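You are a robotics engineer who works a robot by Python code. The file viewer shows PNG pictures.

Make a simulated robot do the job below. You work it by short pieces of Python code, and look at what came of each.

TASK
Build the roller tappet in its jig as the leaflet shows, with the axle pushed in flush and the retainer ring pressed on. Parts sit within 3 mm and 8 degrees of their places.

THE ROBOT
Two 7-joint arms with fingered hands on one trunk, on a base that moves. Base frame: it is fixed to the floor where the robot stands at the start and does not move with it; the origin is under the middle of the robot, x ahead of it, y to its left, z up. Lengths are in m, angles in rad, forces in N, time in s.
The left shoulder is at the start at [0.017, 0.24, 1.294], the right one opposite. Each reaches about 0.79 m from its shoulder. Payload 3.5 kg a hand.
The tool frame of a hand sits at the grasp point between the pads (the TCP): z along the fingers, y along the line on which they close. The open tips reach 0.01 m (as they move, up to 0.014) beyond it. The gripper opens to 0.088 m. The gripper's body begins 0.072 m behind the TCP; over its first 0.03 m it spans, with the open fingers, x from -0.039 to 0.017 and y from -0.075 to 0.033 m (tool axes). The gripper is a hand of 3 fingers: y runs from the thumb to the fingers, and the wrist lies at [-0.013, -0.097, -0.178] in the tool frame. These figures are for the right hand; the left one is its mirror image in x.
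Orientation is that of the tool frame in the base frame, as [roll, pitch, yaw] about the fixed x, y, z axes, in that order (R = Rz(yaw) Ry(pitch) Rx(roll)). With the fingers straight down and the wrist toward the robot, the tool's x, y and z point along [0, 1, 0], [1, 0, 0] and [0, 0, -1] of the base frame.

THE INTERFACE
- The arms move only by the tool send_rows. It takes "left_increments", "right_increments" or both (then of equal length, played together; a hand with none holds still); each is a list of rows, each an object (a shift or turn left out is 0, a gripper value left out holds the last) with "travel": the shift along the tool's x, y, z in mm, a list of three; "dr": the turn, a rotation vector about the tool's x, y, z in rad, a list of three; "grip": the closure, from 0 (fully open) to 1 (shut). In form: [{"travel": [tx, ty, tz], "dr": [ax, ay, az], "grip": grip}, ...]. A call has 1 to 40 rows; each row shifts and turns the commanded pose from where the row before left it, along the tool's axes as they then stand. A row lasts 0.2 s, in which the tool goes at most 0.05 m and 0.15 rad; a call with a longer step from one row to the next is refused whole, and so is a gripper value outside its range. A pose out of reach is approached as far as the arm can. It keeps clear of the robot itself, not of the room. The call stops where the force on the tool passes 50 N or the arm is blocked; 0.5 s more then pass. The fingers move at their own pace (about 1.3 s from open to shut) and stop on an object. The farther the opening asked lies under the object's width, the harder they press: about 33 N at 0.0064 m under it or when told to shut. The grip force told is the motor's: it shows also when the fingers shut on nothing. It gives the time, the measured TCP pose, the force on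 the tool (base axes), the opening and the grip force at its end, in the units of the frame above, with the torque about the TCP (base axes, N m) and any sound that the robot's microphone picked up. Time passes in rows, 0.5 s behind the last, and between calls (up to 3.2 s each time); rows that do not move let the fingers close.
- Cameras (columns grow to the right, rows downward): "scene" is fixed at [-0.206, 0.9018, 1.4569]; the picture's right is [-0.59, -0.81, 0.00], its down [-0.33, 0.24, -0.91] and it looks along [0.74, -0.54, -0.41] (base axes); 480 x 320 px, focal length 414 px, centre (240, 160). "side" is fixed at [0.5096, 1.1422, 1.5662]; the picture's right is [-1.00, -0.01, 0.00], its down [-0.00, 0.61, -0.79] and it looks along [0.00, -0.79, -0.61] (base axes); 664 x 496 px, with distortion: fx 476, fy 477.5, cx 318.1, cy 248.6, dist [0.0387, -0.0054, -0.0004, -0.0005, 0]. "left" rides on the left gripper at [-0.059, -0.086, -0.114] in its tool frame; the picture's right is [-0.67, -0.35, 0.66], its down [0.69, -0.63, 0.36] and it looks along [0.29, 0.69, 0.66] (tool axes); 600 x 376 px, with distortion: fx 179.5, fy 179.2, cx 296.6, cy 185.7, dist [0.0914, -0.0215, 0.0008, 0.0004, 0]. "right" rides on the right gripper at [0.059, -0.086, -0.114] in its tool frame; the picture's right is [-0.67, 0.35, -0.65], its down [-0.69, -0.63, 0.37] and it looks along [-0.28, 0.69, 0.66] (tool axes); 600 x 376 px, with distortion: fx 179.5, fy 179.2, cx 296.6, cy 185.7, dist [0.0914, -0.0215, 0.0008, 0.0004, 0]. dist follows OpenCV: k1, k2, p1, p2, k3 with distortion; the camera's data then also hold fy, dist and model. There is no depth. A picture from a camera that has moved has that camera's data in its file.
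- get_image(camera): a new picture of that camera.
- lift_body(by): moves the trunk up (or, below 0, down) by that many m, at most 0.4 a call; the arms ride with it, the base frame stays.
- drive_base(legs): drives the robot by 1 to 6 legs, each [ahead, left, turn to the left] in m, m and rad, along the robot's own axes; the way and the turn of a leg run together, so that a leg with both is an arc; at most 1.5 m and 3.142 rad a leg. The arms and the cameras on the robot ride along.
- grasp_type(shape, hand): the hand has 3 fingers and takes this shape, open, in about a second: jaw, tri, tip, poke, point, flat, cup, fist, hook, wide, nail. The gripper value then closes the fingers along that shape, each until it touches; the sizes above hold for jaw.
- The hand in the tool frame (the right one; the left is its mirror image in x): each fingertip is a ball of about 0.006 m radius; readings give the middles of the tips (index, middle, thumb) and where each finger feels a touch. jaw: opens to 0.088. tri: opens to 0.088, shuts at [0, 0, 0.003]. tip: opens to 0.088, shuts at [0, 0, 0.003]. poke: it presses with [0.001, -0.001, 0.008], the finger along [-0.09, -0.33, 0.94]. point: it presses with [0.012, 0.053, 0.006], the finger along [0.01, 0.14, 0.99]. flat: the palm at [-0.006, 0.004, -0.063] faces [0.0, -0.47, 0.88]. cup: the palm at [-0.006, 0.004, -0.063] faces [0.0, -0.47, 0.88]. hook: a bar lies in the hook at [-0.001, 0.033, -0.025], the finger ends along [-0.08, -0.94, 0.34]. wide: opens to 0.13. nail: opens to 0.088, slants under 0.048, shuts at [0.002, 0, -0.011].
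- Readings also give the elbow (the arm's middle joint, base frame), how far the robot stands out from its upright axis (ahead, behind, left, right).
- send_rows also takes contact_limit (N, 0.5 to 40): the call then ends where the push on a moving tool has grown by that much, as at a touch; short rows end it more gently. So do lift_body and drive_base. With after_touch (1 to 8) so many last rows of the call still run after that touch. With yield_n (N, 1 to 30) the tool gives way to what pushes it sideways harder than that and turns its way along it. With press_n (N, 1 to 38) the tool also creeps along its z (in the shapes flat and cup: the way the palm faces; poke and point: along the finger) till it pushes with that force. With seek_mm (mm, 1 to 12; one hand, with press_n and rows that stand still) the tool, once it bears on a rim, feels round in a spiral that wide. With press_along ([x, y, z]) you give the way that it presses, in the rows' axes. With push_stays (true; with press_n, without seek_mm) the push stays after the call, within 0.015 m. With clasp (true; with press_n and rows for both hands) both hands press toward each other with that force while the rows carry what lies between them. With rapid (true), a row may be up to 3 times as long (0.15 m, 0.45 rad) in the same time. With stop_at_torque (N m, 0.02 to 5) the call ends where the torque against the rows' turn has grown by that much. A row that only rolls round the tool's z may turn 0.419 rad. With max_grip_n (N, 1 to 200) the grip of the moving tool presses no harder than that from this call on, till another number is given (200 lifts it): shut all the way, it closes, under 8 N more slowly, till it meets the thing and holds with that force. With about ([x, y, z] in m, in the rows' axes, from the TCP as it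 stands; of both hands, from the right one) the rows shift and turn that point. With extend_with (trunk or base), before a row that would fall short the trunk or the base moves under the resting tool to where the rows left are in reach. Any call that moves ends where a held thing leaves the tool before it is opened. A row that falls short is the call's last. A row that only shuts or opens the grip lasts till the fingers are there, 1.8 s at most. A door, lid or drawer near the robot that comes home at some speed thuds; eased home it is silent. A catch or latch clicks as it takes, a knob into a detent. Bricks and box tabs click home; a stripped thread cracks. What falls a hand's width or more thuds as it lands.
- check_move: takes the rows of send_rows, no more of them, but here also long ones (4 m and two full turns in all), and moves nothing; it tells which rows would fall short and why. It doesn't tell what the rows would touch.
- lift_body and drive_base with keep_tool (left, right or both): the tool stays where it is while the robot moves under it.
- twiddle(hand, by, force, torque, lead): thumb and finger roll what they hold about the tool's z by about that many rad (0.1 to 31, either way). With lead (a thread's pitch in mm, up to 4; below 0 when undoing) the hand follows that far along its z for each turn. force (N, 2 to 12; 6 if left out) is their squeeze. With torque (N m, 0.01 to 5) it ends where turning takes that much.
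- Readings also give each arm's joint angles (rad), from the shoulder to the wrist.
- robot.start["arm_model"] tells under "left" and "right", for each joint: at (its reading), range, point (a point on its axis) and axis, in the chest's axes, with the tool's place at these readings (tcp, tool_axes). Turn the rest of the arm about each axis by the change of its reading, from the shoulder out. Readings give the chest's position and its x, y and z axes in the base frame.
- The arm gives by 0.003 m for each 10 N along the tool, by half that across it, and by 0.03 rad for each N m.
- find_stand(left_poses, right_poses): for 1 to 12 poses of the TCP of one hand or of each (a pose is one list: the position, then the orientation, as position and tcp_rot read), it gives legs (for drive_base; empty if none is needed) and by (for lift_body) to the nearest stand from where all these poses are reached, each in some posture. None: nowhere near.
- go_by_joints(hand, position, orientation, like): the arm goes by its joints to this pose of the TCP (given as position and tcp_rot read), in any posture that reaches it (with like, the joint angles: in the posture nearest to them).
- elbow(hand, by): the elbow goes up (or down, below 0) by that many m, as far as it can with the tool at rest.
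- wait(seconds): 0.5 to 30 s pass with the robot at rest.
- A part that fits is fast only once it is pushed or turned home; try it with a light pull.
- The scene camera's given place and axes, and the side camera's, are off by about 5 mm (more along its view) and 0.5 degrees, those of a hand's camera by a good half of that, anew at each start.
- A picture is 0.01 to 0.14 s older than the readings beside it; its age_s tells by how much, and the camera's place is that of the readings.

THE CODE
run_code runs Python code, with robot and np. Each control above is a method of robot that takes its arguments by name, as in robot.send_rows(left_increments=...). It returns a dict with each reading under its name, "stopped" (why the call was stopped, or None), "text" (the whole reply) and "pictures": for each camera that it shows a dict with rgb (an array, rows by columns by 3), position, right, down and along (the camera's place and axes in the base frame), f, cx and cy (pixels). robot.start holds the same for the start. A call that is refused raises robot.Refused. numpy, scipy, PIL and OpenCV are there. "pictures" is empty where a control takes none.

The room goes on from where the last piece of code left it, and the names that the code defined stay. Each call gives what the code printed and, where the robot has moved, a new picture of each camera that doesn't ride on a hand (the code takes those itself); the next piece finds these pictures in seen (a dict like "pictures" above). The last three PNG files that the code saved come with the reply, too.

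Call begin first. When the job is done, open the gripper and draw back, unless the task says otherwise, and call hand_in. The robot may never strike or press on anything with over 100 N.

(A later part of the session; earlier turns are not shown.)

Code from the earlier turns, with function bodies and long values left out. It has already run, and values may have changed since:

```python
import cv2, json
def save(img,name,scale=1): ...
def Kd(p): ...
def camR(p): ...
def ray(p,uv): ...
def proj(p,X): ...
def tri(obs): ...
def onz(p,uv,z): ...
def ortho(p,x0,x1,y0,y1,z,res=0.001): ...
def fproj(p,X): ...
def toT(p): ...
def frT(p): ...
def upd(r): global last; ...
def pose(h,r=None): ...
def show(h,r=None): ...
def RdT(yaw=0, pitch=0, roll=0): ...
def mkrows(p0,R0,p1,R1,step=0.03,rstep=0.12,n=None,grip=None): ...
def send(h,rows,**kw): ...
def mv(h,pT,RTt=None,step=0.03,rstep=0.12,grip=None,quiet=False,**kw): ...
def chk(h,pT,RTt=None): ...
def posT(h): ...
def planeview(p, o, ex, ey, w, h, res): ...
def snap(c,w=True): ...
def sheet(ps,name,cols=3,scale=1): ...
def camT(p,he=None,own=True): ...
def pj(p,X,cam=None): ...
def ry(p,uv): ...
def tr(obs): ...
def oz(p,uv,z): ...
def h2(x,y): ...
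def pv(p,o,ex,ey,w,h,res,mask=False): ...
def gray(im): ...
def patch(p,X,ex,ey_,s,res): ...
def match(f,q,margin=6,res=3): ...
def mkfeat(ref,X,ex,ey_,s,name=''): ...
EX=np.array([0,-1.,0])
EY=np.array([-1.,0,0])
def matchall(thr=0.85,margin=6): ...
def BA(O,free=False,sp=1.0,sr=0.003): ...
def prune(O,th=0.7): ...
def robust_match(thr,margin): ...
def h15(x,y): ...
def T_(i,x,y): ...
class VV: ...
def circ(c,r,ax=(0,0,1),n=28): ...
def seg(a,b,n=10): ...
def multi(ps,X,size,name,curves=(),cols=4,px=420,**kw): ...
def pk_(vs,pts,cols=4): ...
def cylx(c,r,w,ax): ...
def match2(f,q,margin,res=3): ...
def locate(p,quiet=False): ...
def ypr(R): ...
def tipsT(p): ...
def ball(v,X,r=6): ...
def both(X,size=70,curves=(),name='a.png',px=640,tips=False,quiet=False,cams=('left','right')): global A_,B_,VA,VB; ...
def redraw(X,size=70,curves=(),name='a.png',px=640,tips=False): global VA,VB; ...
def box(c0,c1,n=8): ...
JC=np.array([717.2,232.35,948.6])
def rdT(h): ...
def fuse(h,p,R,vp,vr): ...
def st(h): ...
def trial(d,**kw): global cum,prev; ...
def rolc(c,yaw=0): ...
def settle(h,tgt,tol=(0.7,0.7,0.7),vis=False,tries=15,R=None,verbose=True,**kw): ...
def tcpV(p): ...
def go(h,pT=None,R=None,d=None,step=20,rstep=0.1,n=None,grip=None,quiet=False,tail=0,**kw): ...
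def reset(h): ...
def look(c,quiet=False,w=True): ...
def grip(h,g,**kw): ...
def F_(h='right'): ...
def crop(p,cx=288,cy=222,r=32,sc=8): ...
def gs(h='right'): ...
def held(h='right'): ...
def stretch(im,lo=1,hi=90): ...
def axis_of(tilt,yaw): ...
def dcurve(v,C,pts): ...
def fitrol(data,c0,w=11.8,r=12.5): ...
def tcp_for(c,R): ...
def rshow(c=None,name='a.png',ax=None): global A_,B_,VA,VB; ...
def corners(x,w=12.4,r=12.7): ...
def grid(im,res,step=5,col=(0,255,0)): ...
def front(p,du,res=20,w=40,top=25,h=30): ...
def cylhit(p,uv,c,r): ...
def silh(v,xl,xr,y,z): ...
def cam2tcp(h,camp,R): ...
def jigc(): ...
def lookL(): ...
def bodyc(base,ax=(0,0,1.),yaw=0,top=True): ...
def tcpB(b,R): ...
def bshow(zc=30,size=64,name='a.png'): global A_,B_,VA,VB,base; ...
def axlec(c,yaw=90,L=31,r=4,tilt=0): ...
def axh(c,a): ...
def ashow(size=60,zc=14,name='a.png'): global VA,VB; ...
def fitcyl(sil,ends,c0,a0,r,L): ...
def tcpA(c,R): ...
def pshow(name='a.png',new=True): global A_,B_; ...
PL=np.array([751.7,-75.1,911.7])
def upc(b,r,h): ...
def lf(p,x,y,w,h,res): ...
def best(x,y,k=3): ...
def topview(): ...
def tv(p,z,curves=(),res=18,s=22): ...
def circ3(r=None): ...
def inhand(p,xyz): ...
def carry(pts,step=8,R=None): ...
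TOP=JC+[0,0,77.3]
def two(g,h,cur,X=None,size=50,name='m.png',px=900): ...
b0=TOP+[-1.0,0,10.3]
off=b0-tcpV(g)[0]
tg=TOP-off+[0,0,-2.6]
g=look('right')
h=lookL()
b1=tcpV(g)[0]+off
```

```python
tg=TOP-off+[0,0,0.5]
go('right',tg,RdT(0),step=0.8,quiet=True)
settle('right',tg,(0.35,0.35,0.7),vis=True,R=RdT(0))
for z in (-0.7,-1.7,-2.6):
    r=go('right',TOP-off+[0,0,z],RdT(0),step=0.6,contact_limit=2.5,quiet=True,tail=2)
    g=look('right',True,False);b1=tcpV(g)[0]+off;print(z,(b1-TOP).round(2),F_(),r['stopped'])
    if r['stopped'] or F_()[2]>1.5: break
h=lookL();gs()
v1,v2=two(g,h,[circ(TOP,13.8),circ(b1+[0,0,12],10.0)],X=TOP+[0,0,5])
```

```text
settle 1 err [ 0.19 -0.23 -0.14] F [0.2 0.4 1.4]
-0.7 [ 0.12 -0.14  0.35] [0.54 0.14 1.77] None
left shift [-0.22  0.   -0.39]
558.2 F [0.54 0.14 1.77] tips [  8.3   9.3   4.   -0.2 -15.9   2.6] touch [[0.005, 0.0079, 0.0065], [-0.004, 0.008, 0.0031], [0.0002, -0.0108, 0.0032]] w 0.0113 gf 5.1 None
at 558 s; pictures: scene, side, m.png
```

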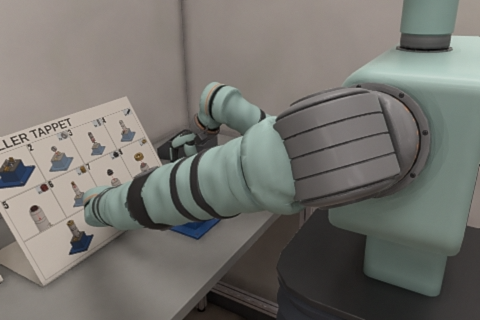

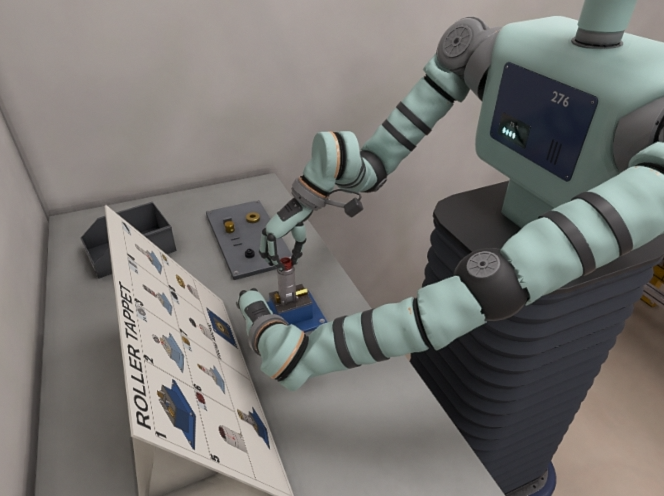

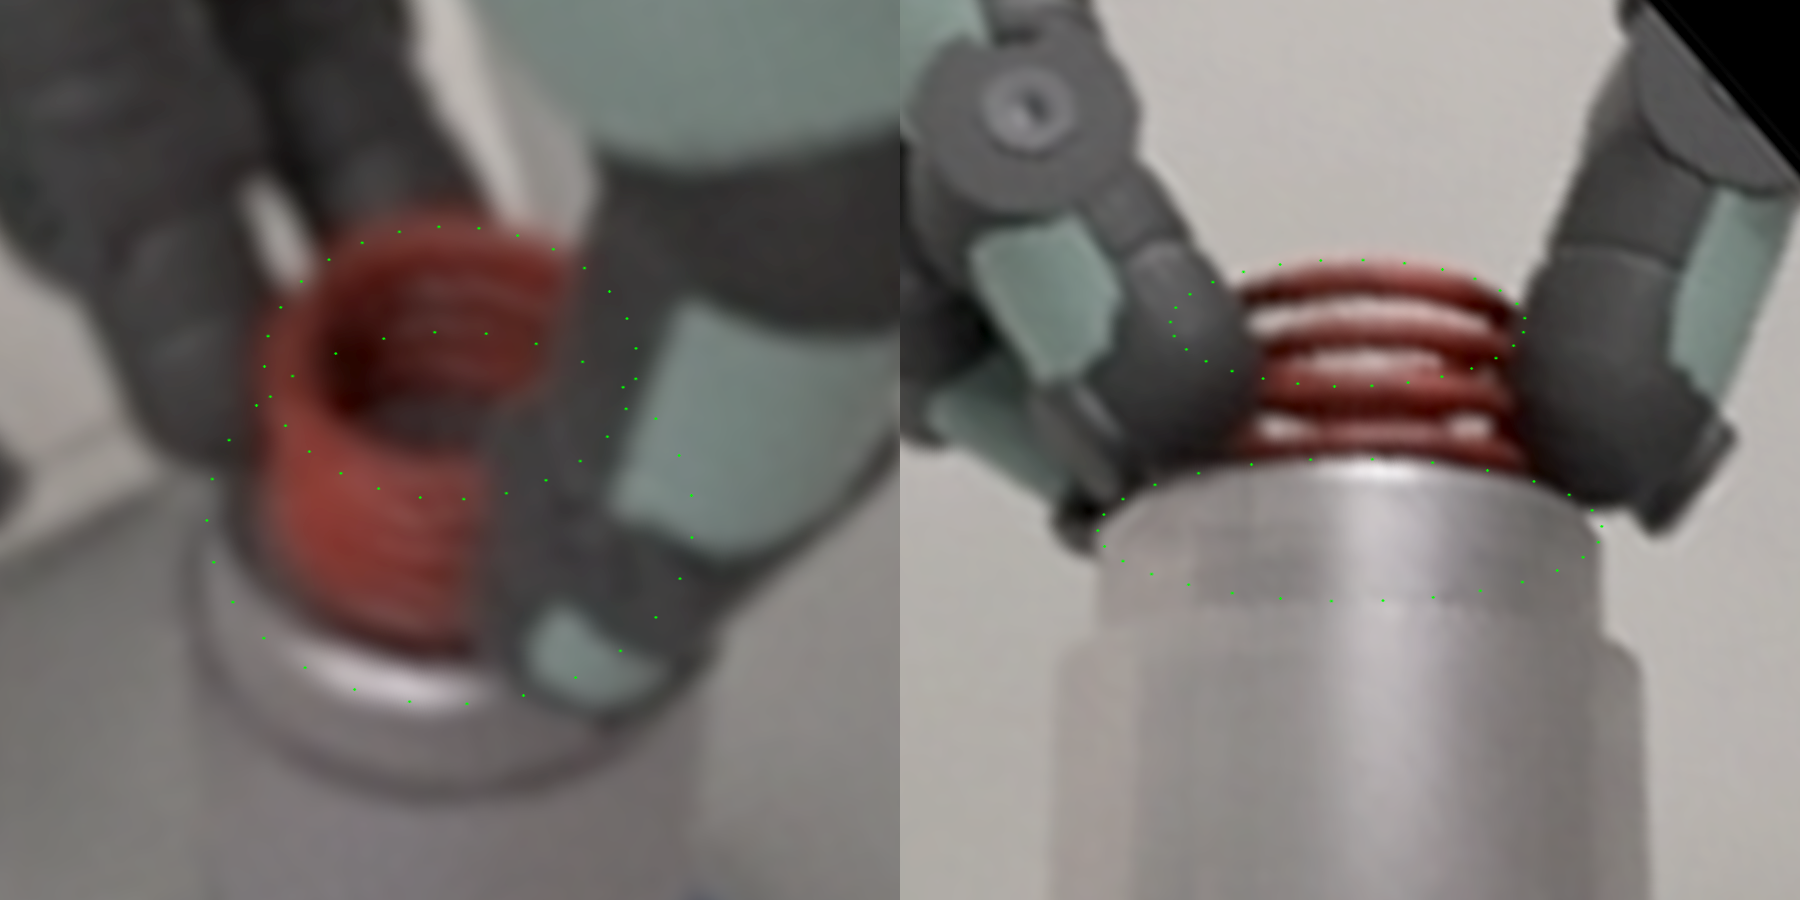

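```python
tg=TOP-off+[0,0,0.6]
go('right',tg,RdT(0),step=0.8,quiet=True,tail=2)
settle('right',tg,(0.3,0.3,0.35),vis=True,R=RdT(0))
send('right',[{},{},{}]);gs()
g=look('right',True,False);print((tcpV(g)[0]+off-TOP).round(2))
r=grip('right',0.72)
g=look('right');h=lookL();gs()
v1,v2=two(g,h,[circ(TOP,13.8)],X=TOP+[0,0,5])
```

```text
settle 8 err [ 0.02  0.17 -0.31] F [-0.9  0.4  0.3]
563.3 F [ 0.01 -0.22 -0.26] tips [  7.9   9.9   4.3   0.7 -14.    2.7] touch [[0.0053, 0.0068, 0.0041], [-0.0043, 0.008, 0.0039], [0.0014, -0.0098, 0.0026]] w 0.0102 gf 5.1 None
[0.02 0.23 0.27]
right est [ 718.8  234.  1038.6] [0.02 0.07 0.12] read [ 718.   233.9 1037.9] F [-0.   0.4 -0.1] w 0.0225 gf 0.1 stop None
[('right_fingertips', [[0.0075, 0.019, 0.0025], [-0.0074, 0.0184, 0.004], [-0.0002, -0.0189, 0.0036]])] []
locate right 39 shift [-0.06 -0.41 -0.28] rot [-0.1  0.7  0.3] sd [0.07 0.12 0.15] med px 0.031
  tcpV [ 718.96  234.08 1037.96] ypr [0.04 0.18 0.33]
left shift [-0.3   0.   -0.32]
565.2 F [0.05 0.22 0.15] tips [  7.5  19.    2.5  -0.2 -18.9   3.6] touch None w 0.0225 gf 0.1 None
at 565 s; pictures: scene, side, m.png
```

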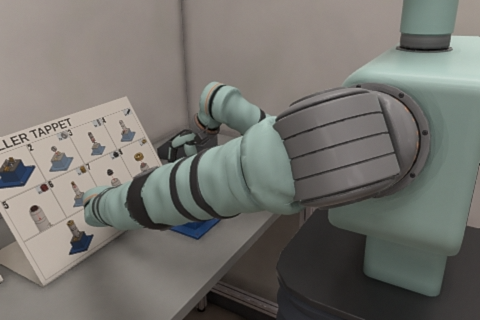

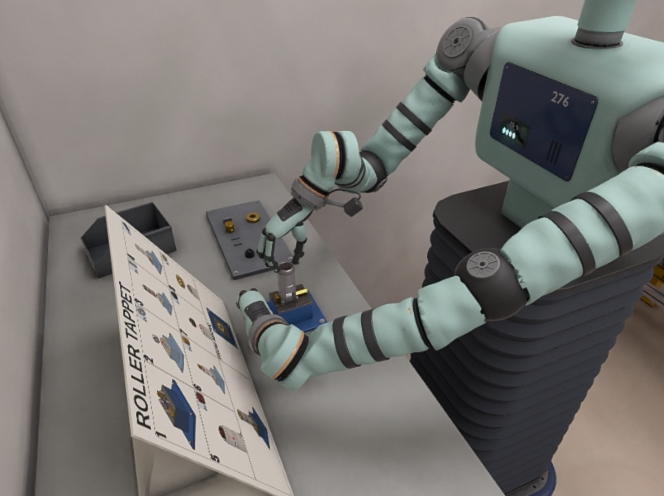

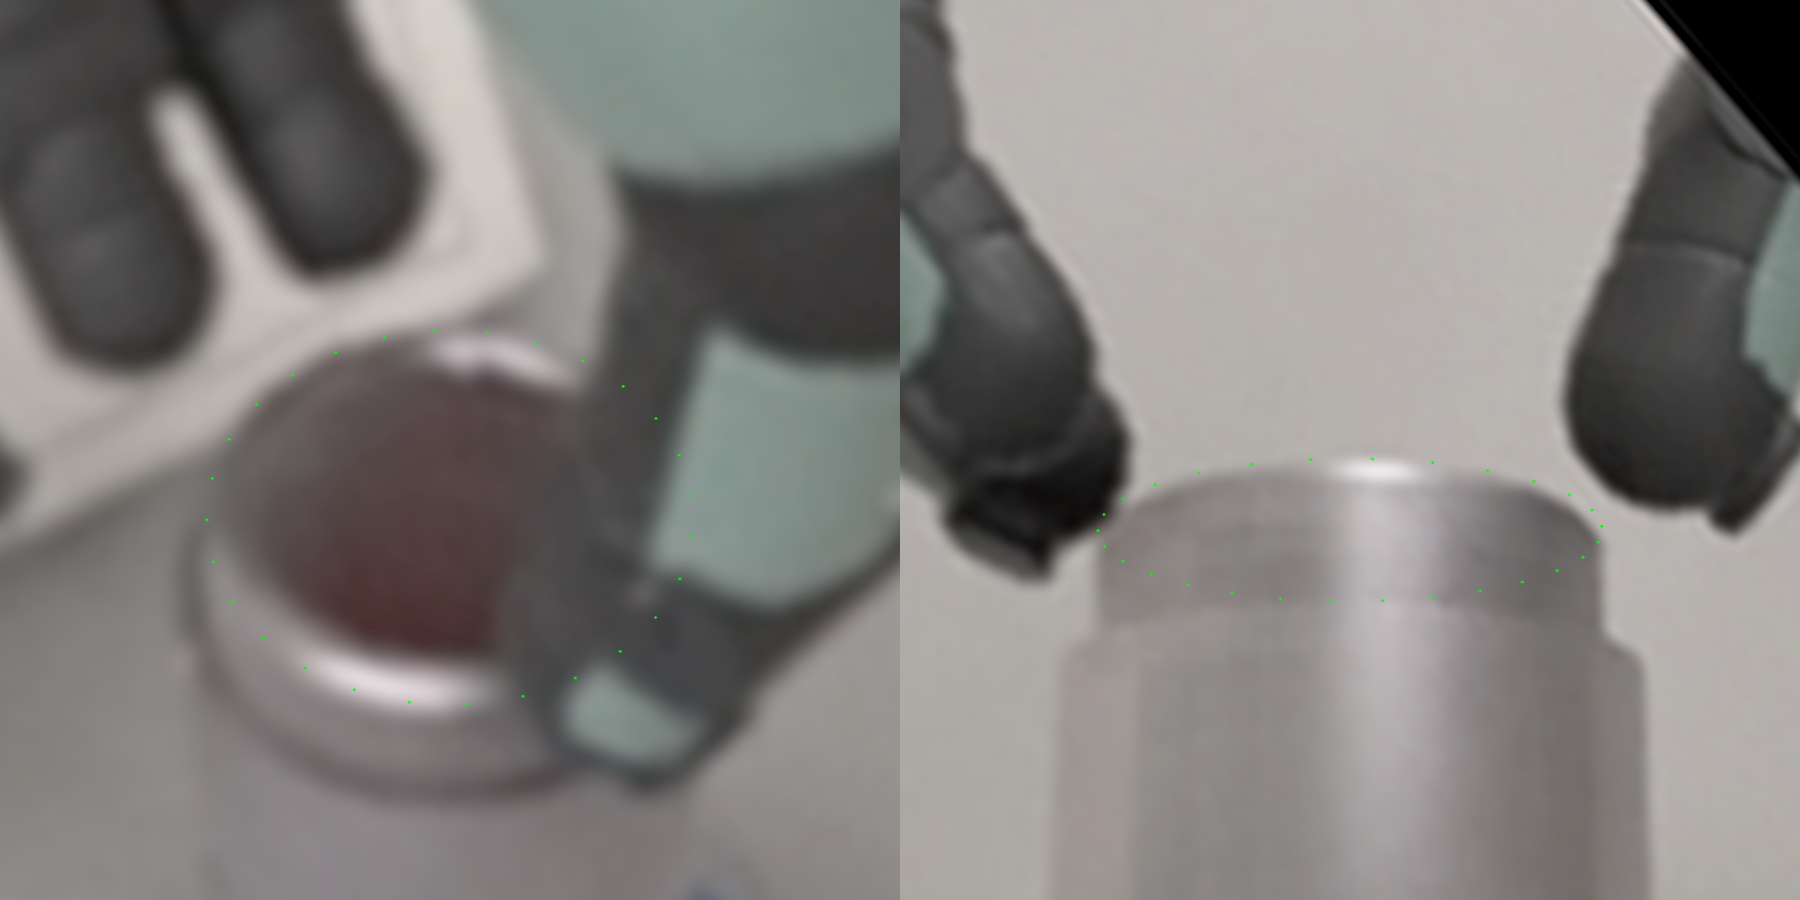

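```python
go('right',d=[0,0,22],step=8,quiet=True)
p5=topview()
def tv2(p,z,rs,res=18,s=22):
    im=stretch(pv(p,JC+[s,s,z],EX,EY,2*s,2*s,res),0.5,99).copy()
    for r in rs:
        for t in np.linspace(0,2*np.pi,36,endpoint=False):
            cv2.circle(im,(int(round((s+r*np.cos(t))*res)),int(round((s+r*np.sin(t))*res))),1,(0,255,0),-1)
    return im
sheet([tv2(p5,51,[10.1]),tv2(p5,77.3,[11.25,13.8])],'m.png',2)
```

```text
locate right 36 shift [-0.32 -0.75 -0.9 ] rot [-0.3  0.5  0.9] sd [0.07 0.07 0.1 ] med px 0.035
  tcpV [ 802.71  170.85 1029.22] ypr [ 0.04  0.1  -0.05]
[ -4.7112  -0.5446 197.476 ]
at 571 s; pictures: scene, side, m.png
```

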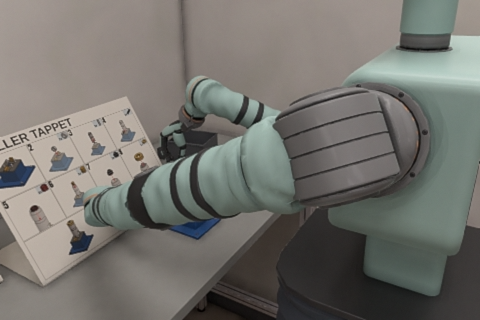

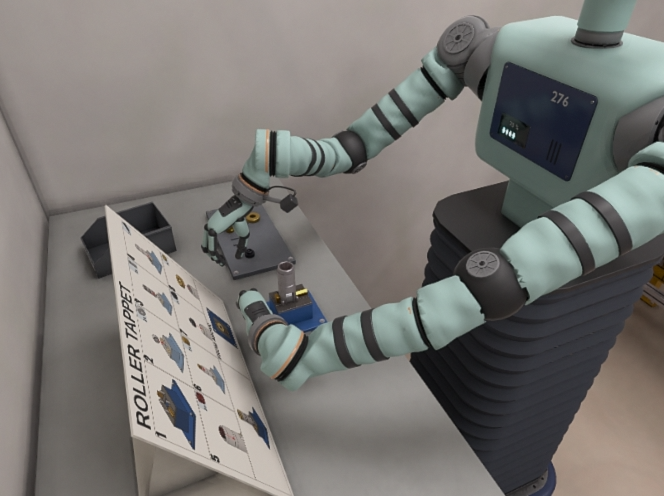

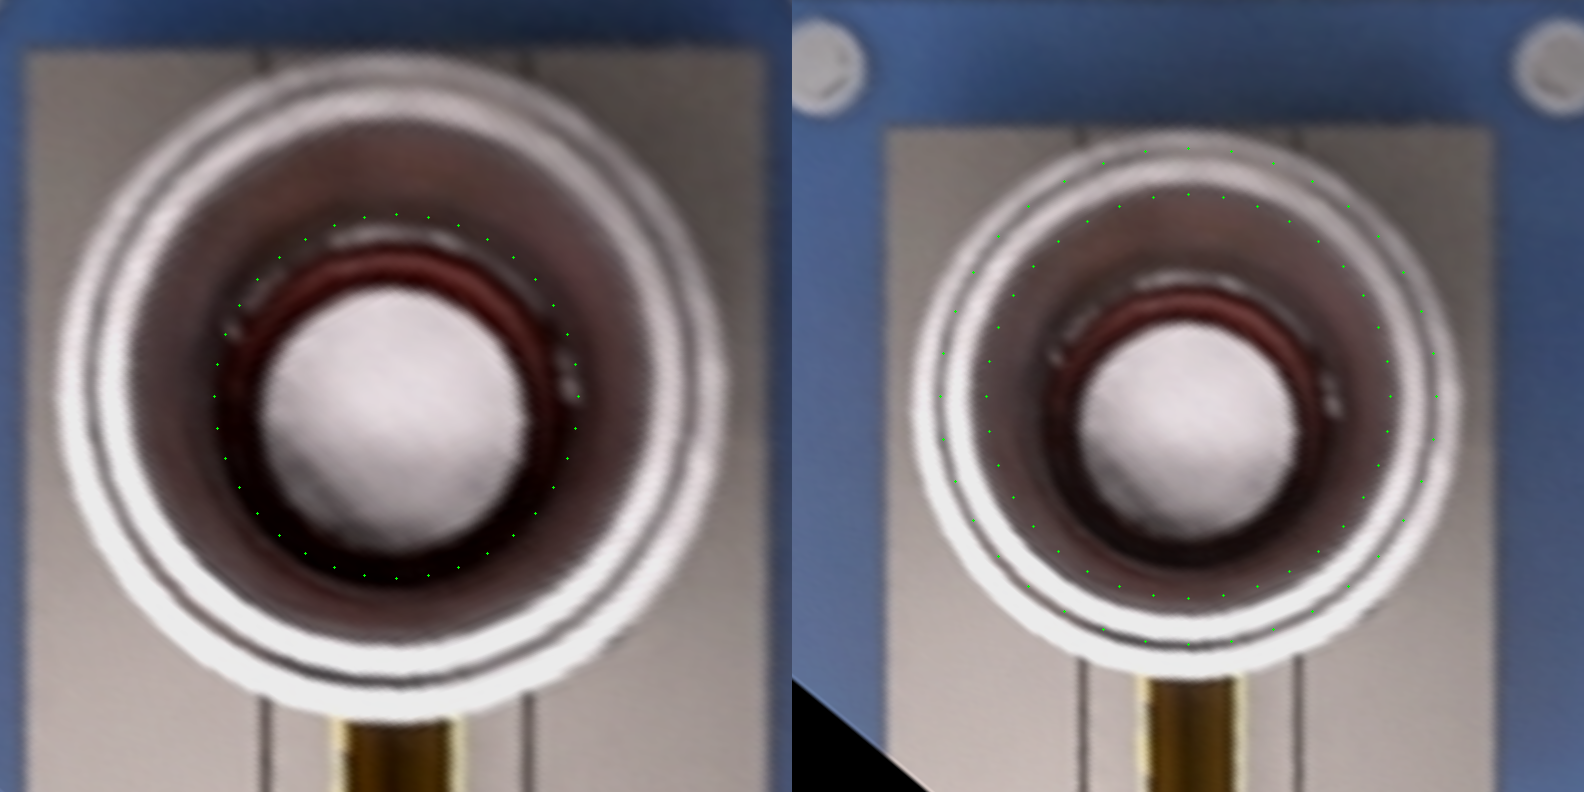

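```python
go('right',[770,130,1050],RdT(0),grip=0.62,quiet=True)
go('right',[755,0,1010],RdT(0),quiet=True)
tg=PL+[1.0,0.7,0]
go('right',[tg[0],tg[1],980],RdT(0),step=12)
a=snap('right')
go('right',[tg[0],tg[1],948],RdT(0),step=8,contact_limit=3)
b=snap('right');print(tipsT(b)-PL)
vs=multi([a,b],PL+[0,0,10],70,'m.png',upc(PL,10.6,19),cols=2,px=800)
```

```text
right est [752.7 -74.7 980.1] [-0.  0.  0.] read [752.6 -75.8 980.4] F [ 0.2 -0.2  0.4] w 0.0342 gf 0.2 stop None
right est [752.3 -74.2 948.2] [-0.  0.  0.] read [750.3 -73.2 949. ] F [-0.5 -0.4 -0.3] w 0.0342 gf 0.0 stop None
[[ 22.0313   7.8201  34.4913]
 [ 20.5236  -6.1795  34.2118]
 [-24.5715   1.2461  35.4352]]
at 579 s; pictures: scene, side, m.png
```

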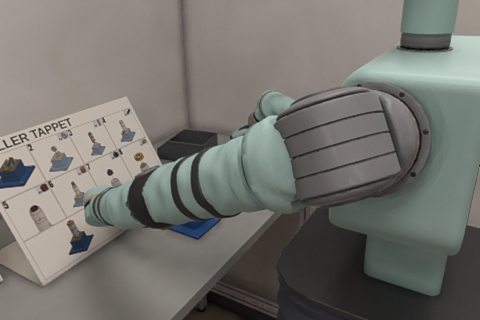

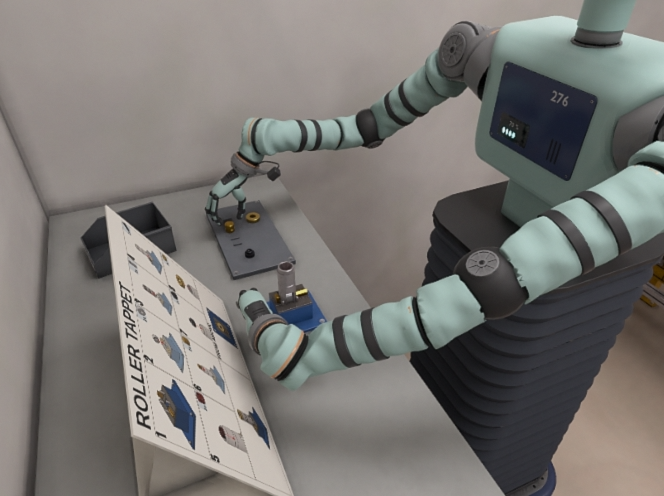

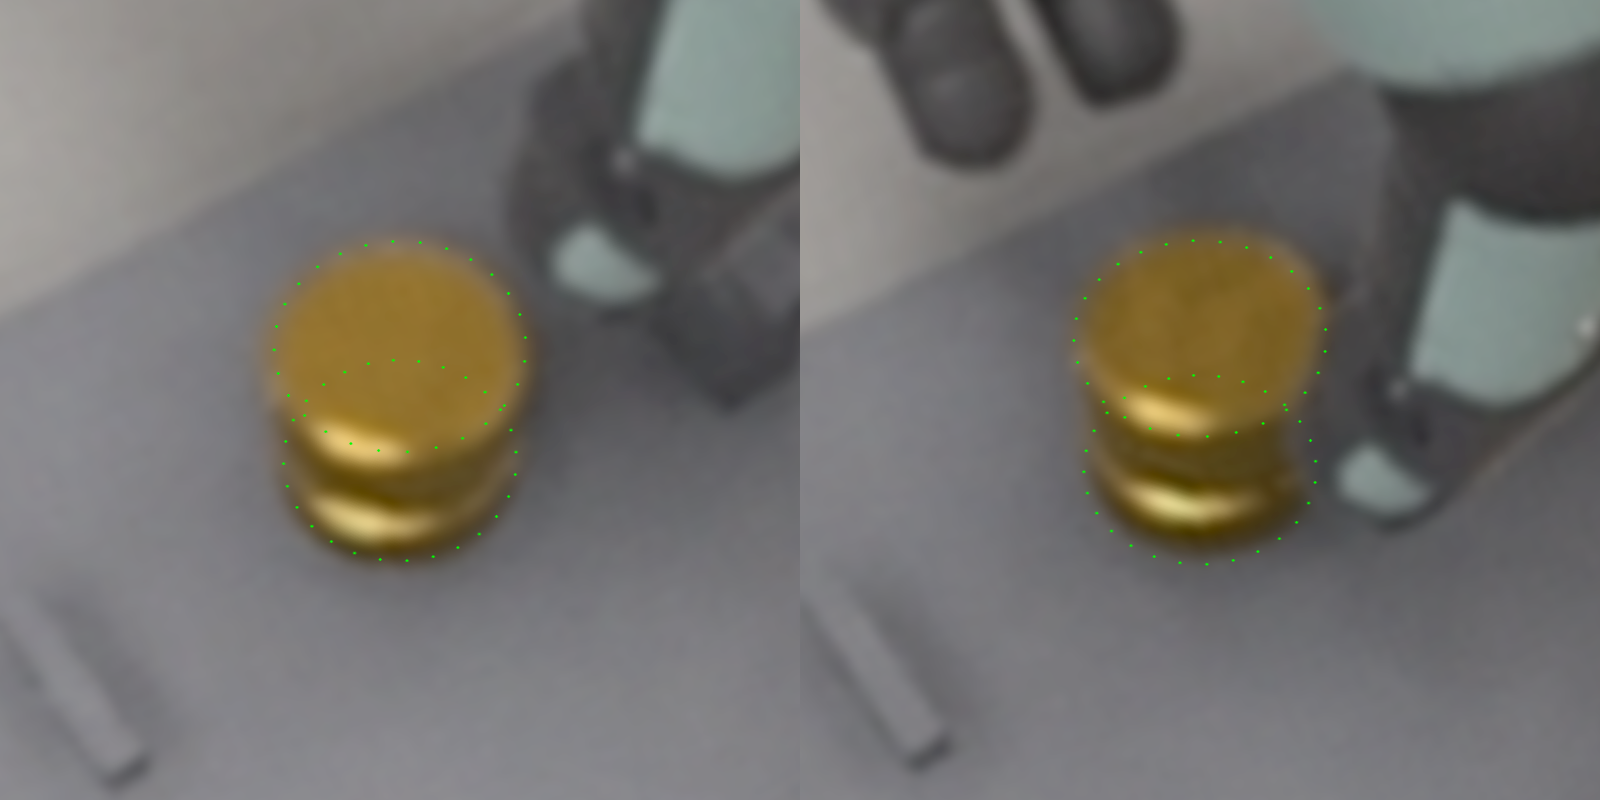

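```python
go('right',[tg[0],tg[1],929.2],RdT(0),step=4,contact_limit=3)
c=snap('right');print(tipsT(c)-PL)
grip('right',1.0,max_grip_n=7)
send('right',[{},{},{}]);gs()
d=snap('right');print(tipsT(d)-PL,circ3())
go('right',d=[0,0,5],step=2.5);gs()
e=snap('right');upd(robot.wait(seconds=3));gs();f=snap('right');print(circ3())
vs=[VV(p,inhand(p,[0,0,6]),60,480) for p in (c,d,e,f)]
sheet([v.im for v in vs],'m.png',4)
```

```text
right est [752.7 -74.1 929.4] [-0.  0.  0.] read [752.9 -72.6 930.5] F [ 0.1  0.1 -0.7] w 0.0342 gf 0.1 stop None
[[ 24.5714   8.3021  15.416 ]
 [ 23.0942  -5.7002  15.1108]
 [-22.0162   1.6243  16.3799]]
right est [752.7 -74.1 929.4] [-0.  0.  0.] read [753.2 -72.8 930. ] F [ 0.1 -0.9  0.4] w 0.0165 gf 6.5 stop None
[('right_fingertips', [[0.0072, 0.0114, 0.0027], [-0.0071, 0.014, 0.0032], [0.0, -0.0159, 0.0022]]), ('right_touch', [[0.0039, 0.0086, 0.0022], [-0.006, 0.0089, 0.003], [0.0001, -0.0103, 0.002]])] []
582.8 F [-0.23  0.04  0.62] tips [  6.4  10.7   3.5   0.  -15.9   2.2] touch [[0.0036, 0.0079, 0.0028], [-0.0065, 0.0082, 0.0036], [-0.0003, -0.012, 0.0021]] w 0.0154 gf 7.2 None
[[ 12.7014   8.288   14.431 ]
 [ 15.324   -5.1079  14.9226]
 [-13.886    1.8443  15.7708]] (array([-2.16, -1.28, 11.36]), array([2.8, 2.4, 2.1]))
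right est [752.7 -73.9 934.6] [-0.    0.01  0.01] read [752.8 -72.5 936.1] F [ 0.3 -1.2 -0.8] w 0.0153 gf 6.6 stop None
584.2 F [ 0.35 -1.23 -0.8 ] tips [  6.4  10.7   3.5   0.  -15.9   2.2] touch [[0.0045, 0.0068, 0.0029], [-0.0053, 0.0094, 0.003], [-0.0009, -0.012, 0.0022]] w 0.0153 gf 6.6 None
587.7 F [ 0.09 -0.03 -0.54] tips [  8.3  10.7   3.4   1.1 -14.5   2. ] touch [[0.005, 0.0082, 0.0035], [-0.0057, 0.0098, 0.0031], [-0.0006, -0.0115, 0.0023]] w 0.0161 gf 6.5 None
(array([-1.7 , -0.38, 10.88]), array([2.9, 2.7, 1.4]))
at 588 s; pictures: scene, side, m.png
```

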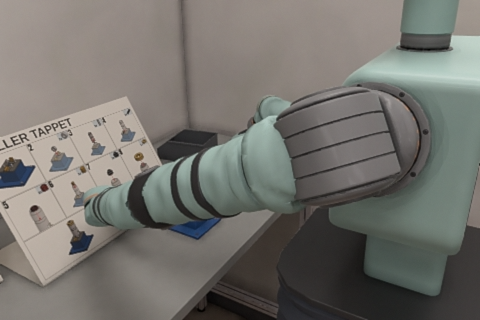

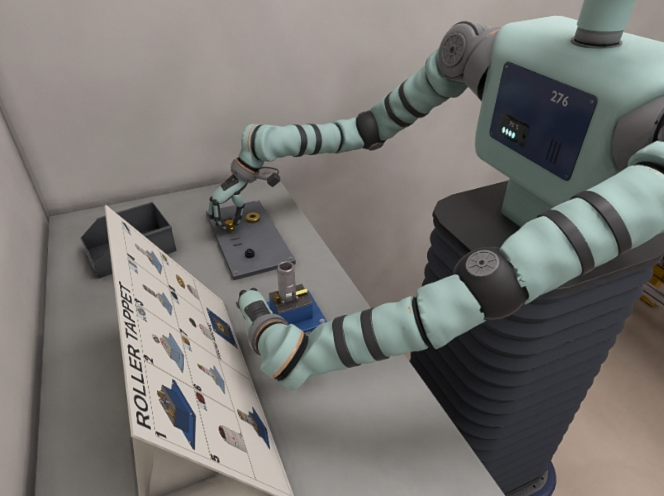

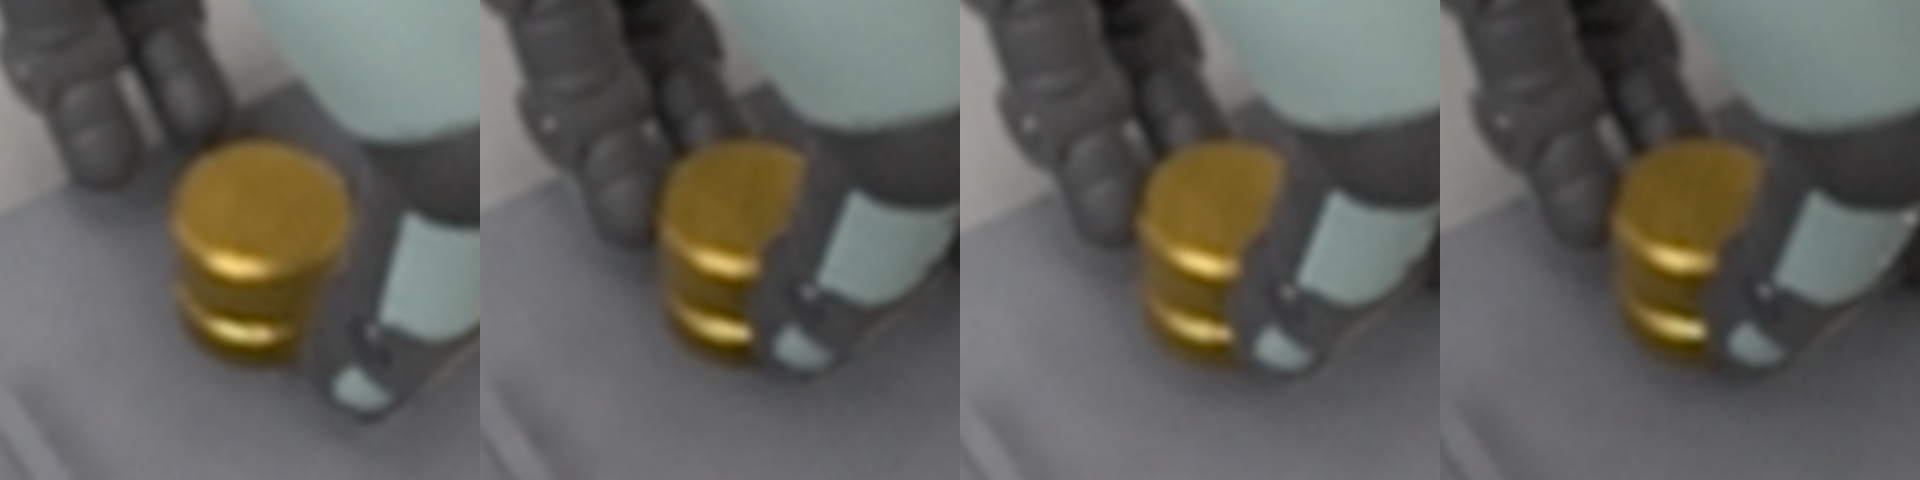

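```python
ok=carry([[752.7,-74,952],[700,-20,952],[695,60,952],[700,120,952],[712,160,1005],[716,185,1054],[JC[0]+1.5,JC[1]+1.5,1054]],step=7)
g=look('right');h=lookL();print(circ3())
b0=tcpV(g)[0]+[-1.2,-1.5,-17.8]
v1,v2=two(g,h,[circ(TOP,13.8),circ(b0+[0,0,1],10.6),circ(b0+[0,0,18],10.6)],X=TOP+[0,0,12],size=55)
```

```text
604.1 F [-0.09  0.04 -1.  ] tips [  7.1  11.    4.    1.2 -15.9   1.9] touch [[0.0044, 0.0079, 0.0041], [-0.0066, 0.0098, 0.0033], [0.0005, -0.0124, 0.0021]] w 0.0157 gf 5.2 None
locate right 47 shift [0.6  0.01 0.15] rot [-1.1 -0.4  1.3] sd [0.07 0.12 0.15] med px 0.047
  tcpV [ 720.31  234.22 1054.63] ypr [ 0.04  0.12 -0.05]
left shift [-0.31  0.   -0.29]
(array([-2.46, -1.3 , 11.24]), array([4.9, 3.2, 1.7]))
at 605 s; pictures: scene, side, m.png
```

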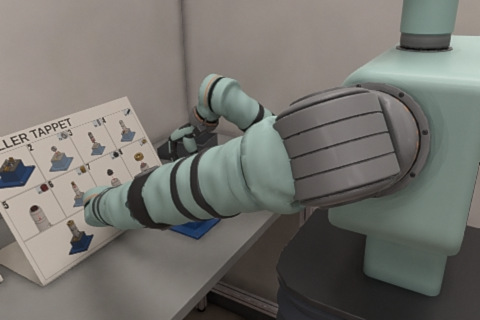

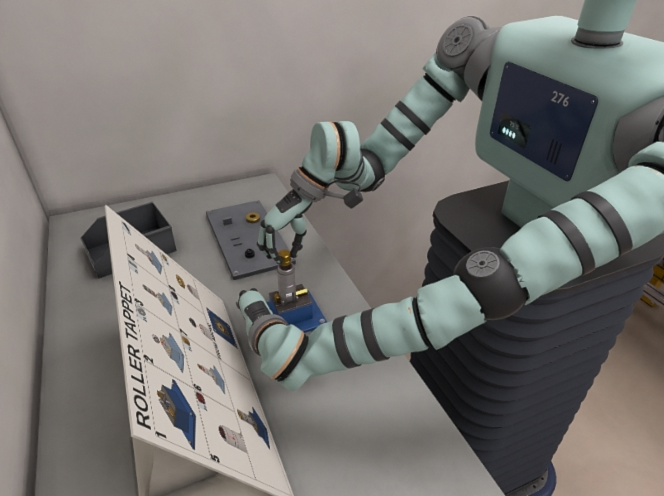

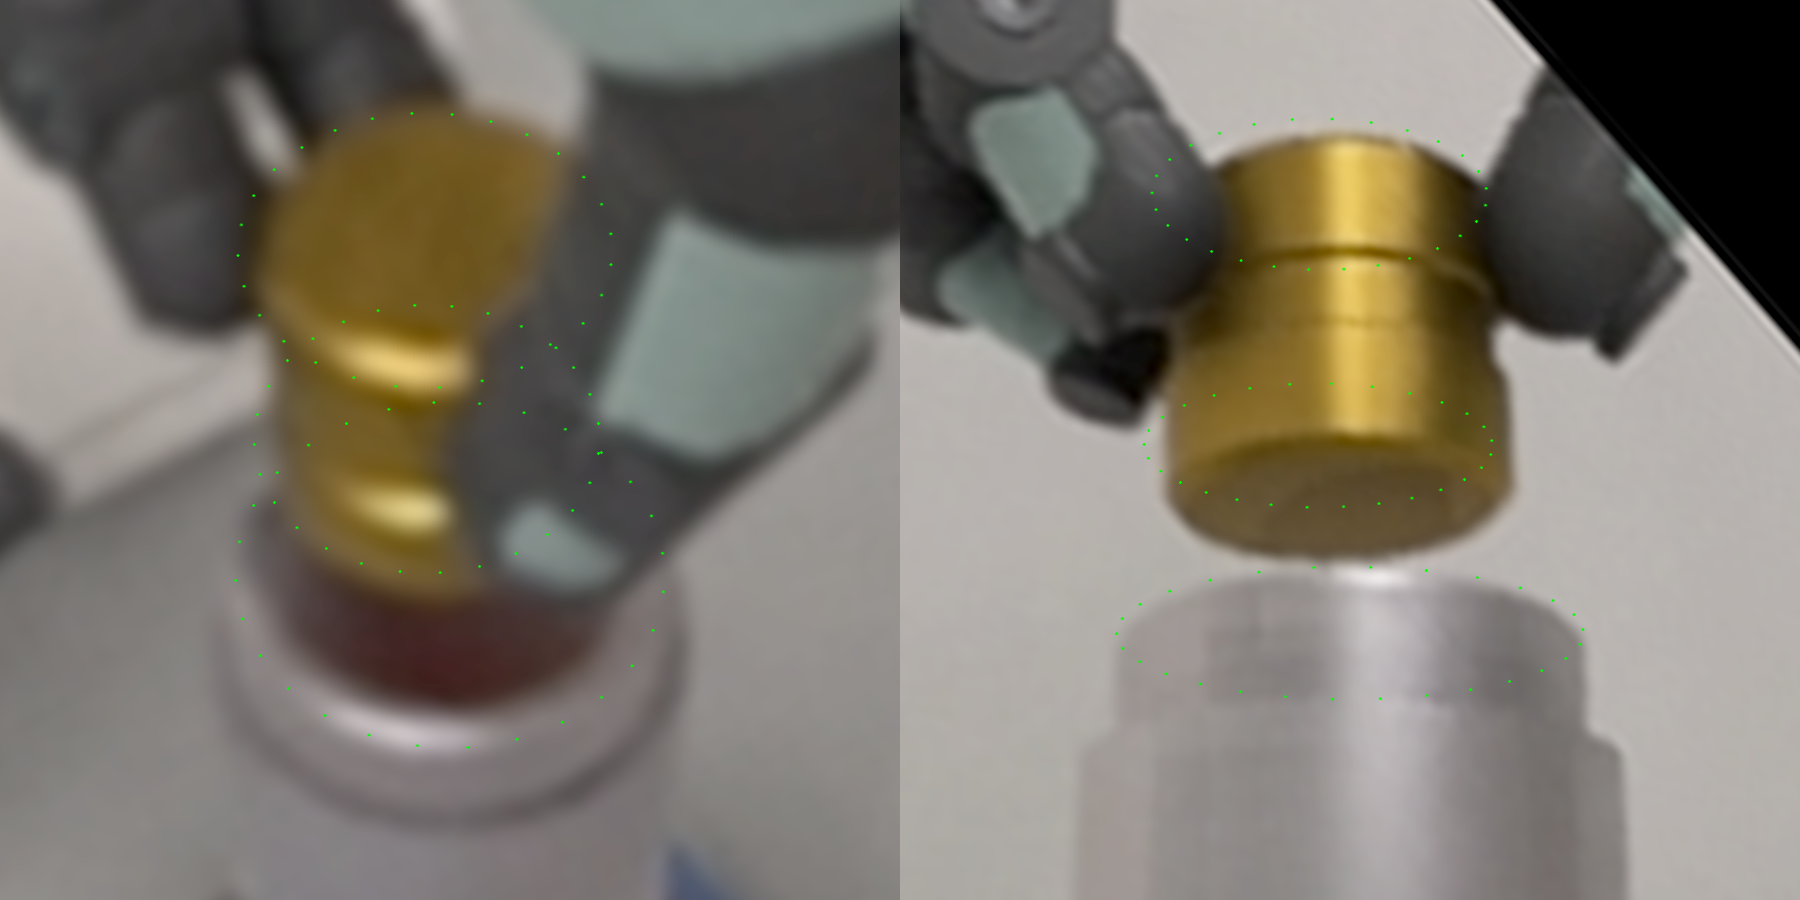

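```python
off=np.array([-2.5,-2.3,-20.0])
b0=tcpV(g)[0]+off;print(b0-TOP)
v1,v2=two(g,h,[circ(TOP,13.8),circ(b0+[0,0,0.3],10.6),circ(b0+[0,0,19.7],10.6)],X=TOP+[0,0,12],size=55)
```

```text
[ 0.61   -0.4348  8.7278]
at 605 s; pictures: m.png
```

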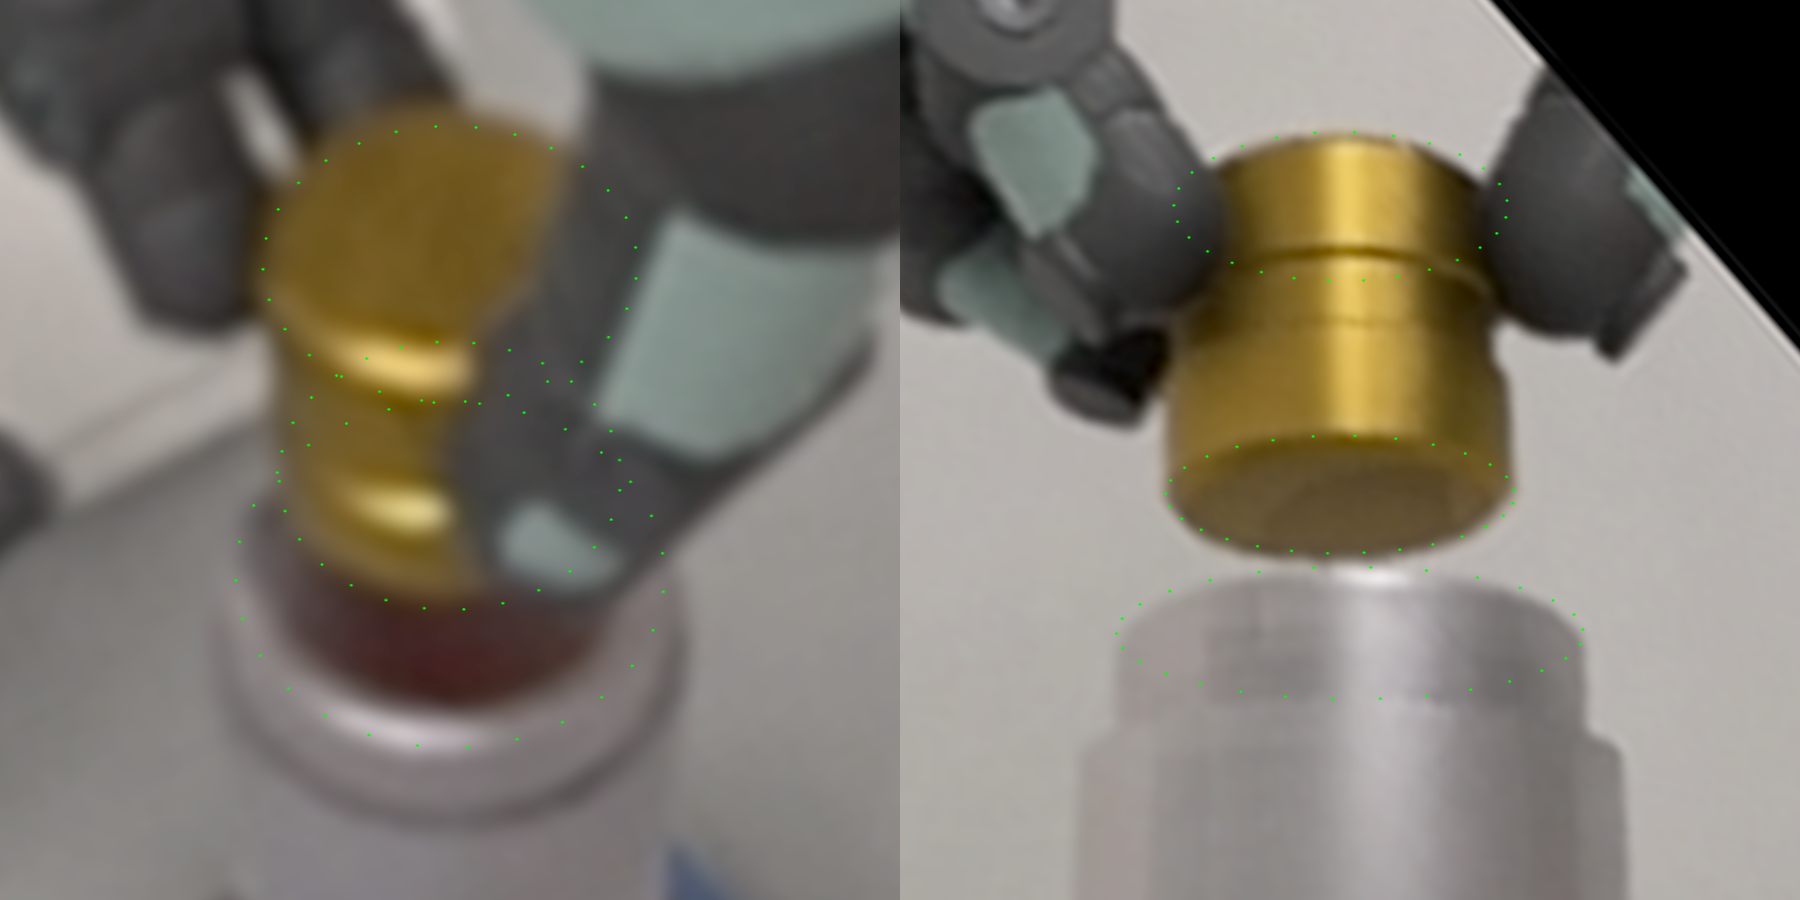

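```python
tg=TOP-off+[0,0,2.0]
go('right',tg,RdT(0),step=3,quiet=True)
settle('right',tg,(0.3,0.3,0.7),vis=True,R=RdT(0))
for z in (0.5,-1,-2.5,-4.5,-6.8):
    r=go('right',TOP-off+[0,0,z],RdT(0),step=0.8,contact_limit=2.5,quiet=True,tail=2)
    g=look('right',True,False);b1=tcpV(g)[0]+off;print(z,(b1-TOP).round(2),F_(),r['stopped'])
    if r['stopped'] or F_()[2]>1.0: break
h=lookL();gs()
v1,v2=two(g,h,[circ(TOP,13.8),circ(b1+[0,0,19.7],10.6)],X=TOP+[0,0,5])
```

```text
settle 9 err [ 0.26  0.04 -0.63] F [-0.3  0.3 -0.5]
0.5 [ 0.61 -0.75  0.16] [ 0.19 -0.18 -0.36] None
-1 [-0.01  0.02 -1.16] [-0.56  0.23  0.44] None
-2.5 [-0.29  0.23 -3.22] [-0.07 -0.27 -0.52] None
-4.5 [-0.15 -0.09 -4.31] [-0.51  0.27 -0.42] None
-6.8 [-0.58  0.19 -7.09] [-0.11 -0.2  -0.68] None
left shift [-0.36  0.   -0.31]
615.5 F [-0.11 -0.2  -0.68] tips [  7.3  10.9   3.3  -0.1 -16.2   3.5] touch [[0.0043, 0.008, 0.0039], [-0.0066, 0.009, 0.0026], [-0.0003, -0.0123, 0.0025]] w 0.0146 gf 6.1 None
at 616 s; pictures: scene, side, m.png
```

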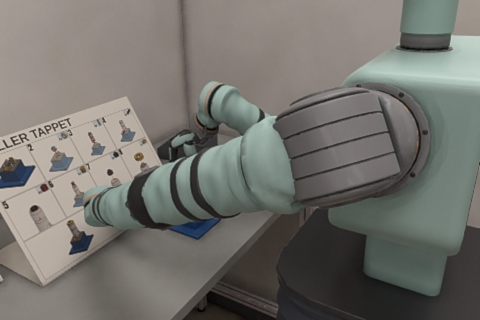

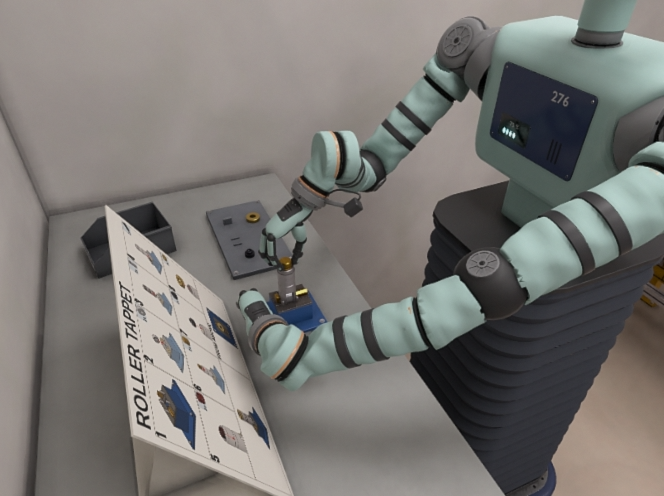

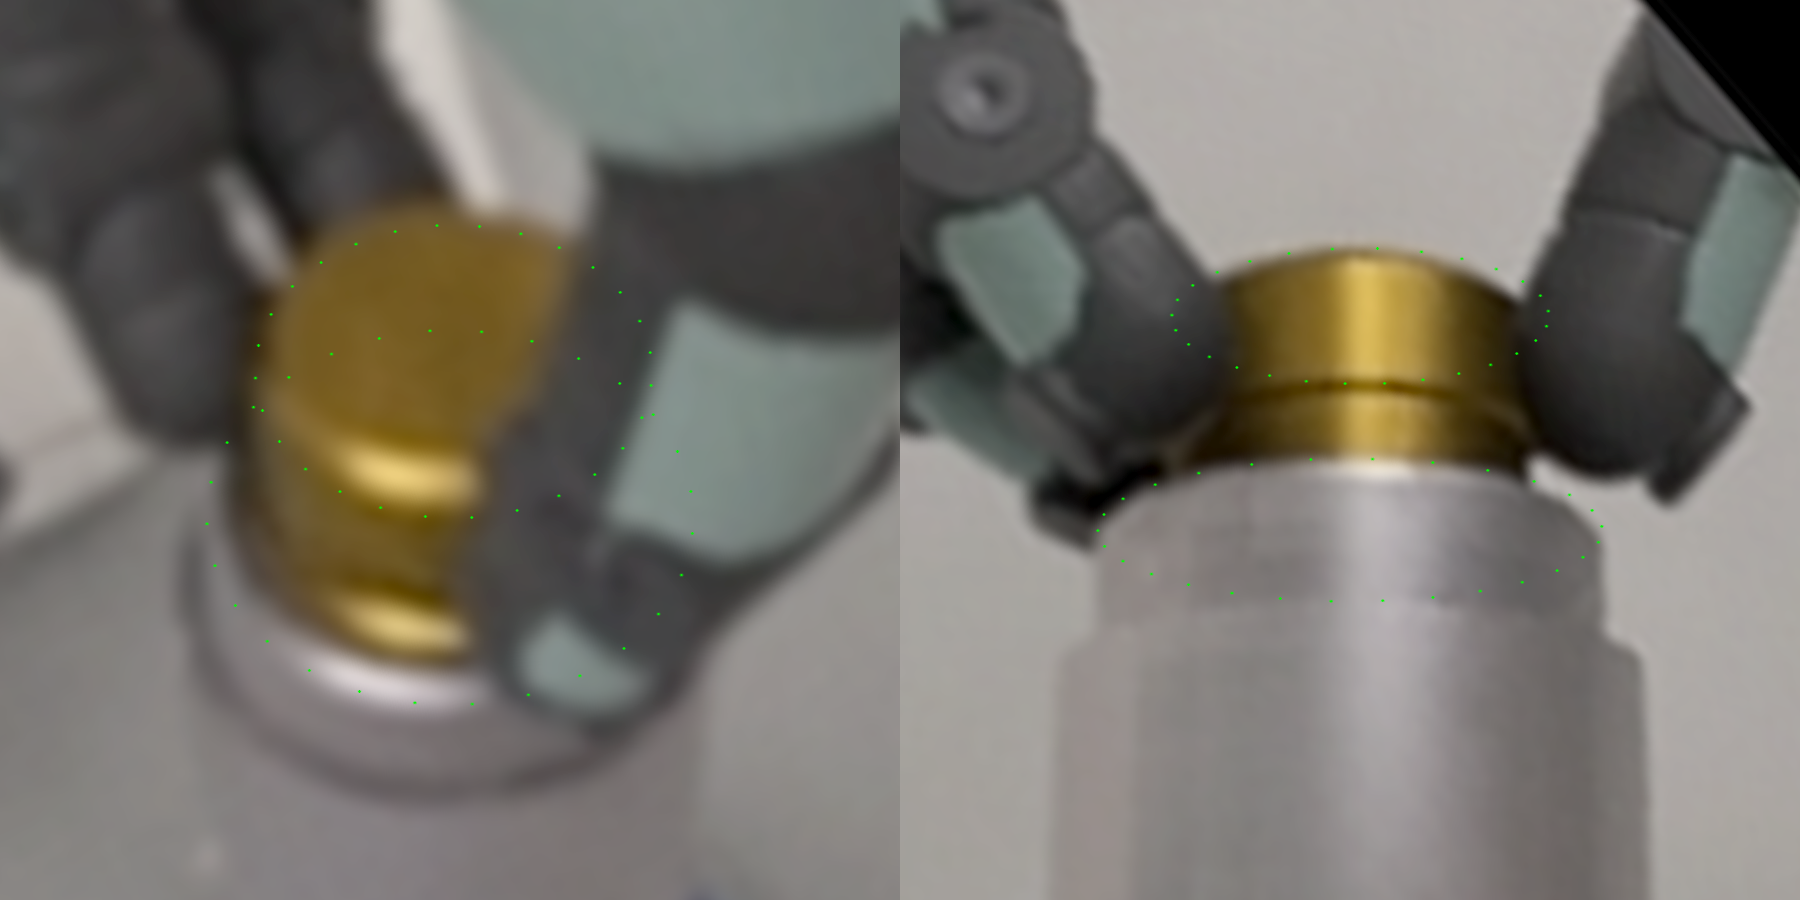

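```python
r=grip('right',0.70)
g=look('right');h=lookL();gs()
v1,v2=two(g,h,[circ(TOP,13.8)],X=TOP+[0,0,5])
go('right',d=[0,0,22],step=8,quiet=True)
p6=topview()
sheet([tv2(p6,71,[10.6]),tv2(p6,77.3,[11.25,13.8])],'m2.png',2)
```

```text
right est [ 719.6  234.7 1039.1] [-0.07  0.1  -0.02] read [ 719.6  235.4 1040.1] F [ 0.1  0.1 -0.2] w 0.0241 gf 0.1 stop None
[('right_fingertips', [[0.0066, 0.0189, 0.0032], [-0.0069, 0.0194, 0.0037], [0.001, -0.0198, 0.003]])] []
locate right 41 shift [-0.06  0.15  0.25] rot [ 0.3  0.3 -0.9] sd [0.07 0.12 0.15] med px 0.032
  tcpV [ 719.11  234.95 1038.99] ypr [-0.31  0.39 -0.08]
left shift [-0.31  0.   -0.32]
617.2 F [-0.03  0.35  0.12] tips [  6.6  18.9   3.2   1.  -19.8   3. ] touch None w 0.0242 gf 0.0 None
locate right 37 shift [ 0.06 -0.53 -0.42] rot [-1.6  1.3  0.8] sd [0.07 0.07 0.1 ] med px 0.031
  tcpV [ 803.19  172.75 1030.05] ypr [-0.23 -0.17 -0.21]
[ -4.4857   2.1213 197.7091]
at 623 s; pictures: scene, side, m.png, m2.png
```

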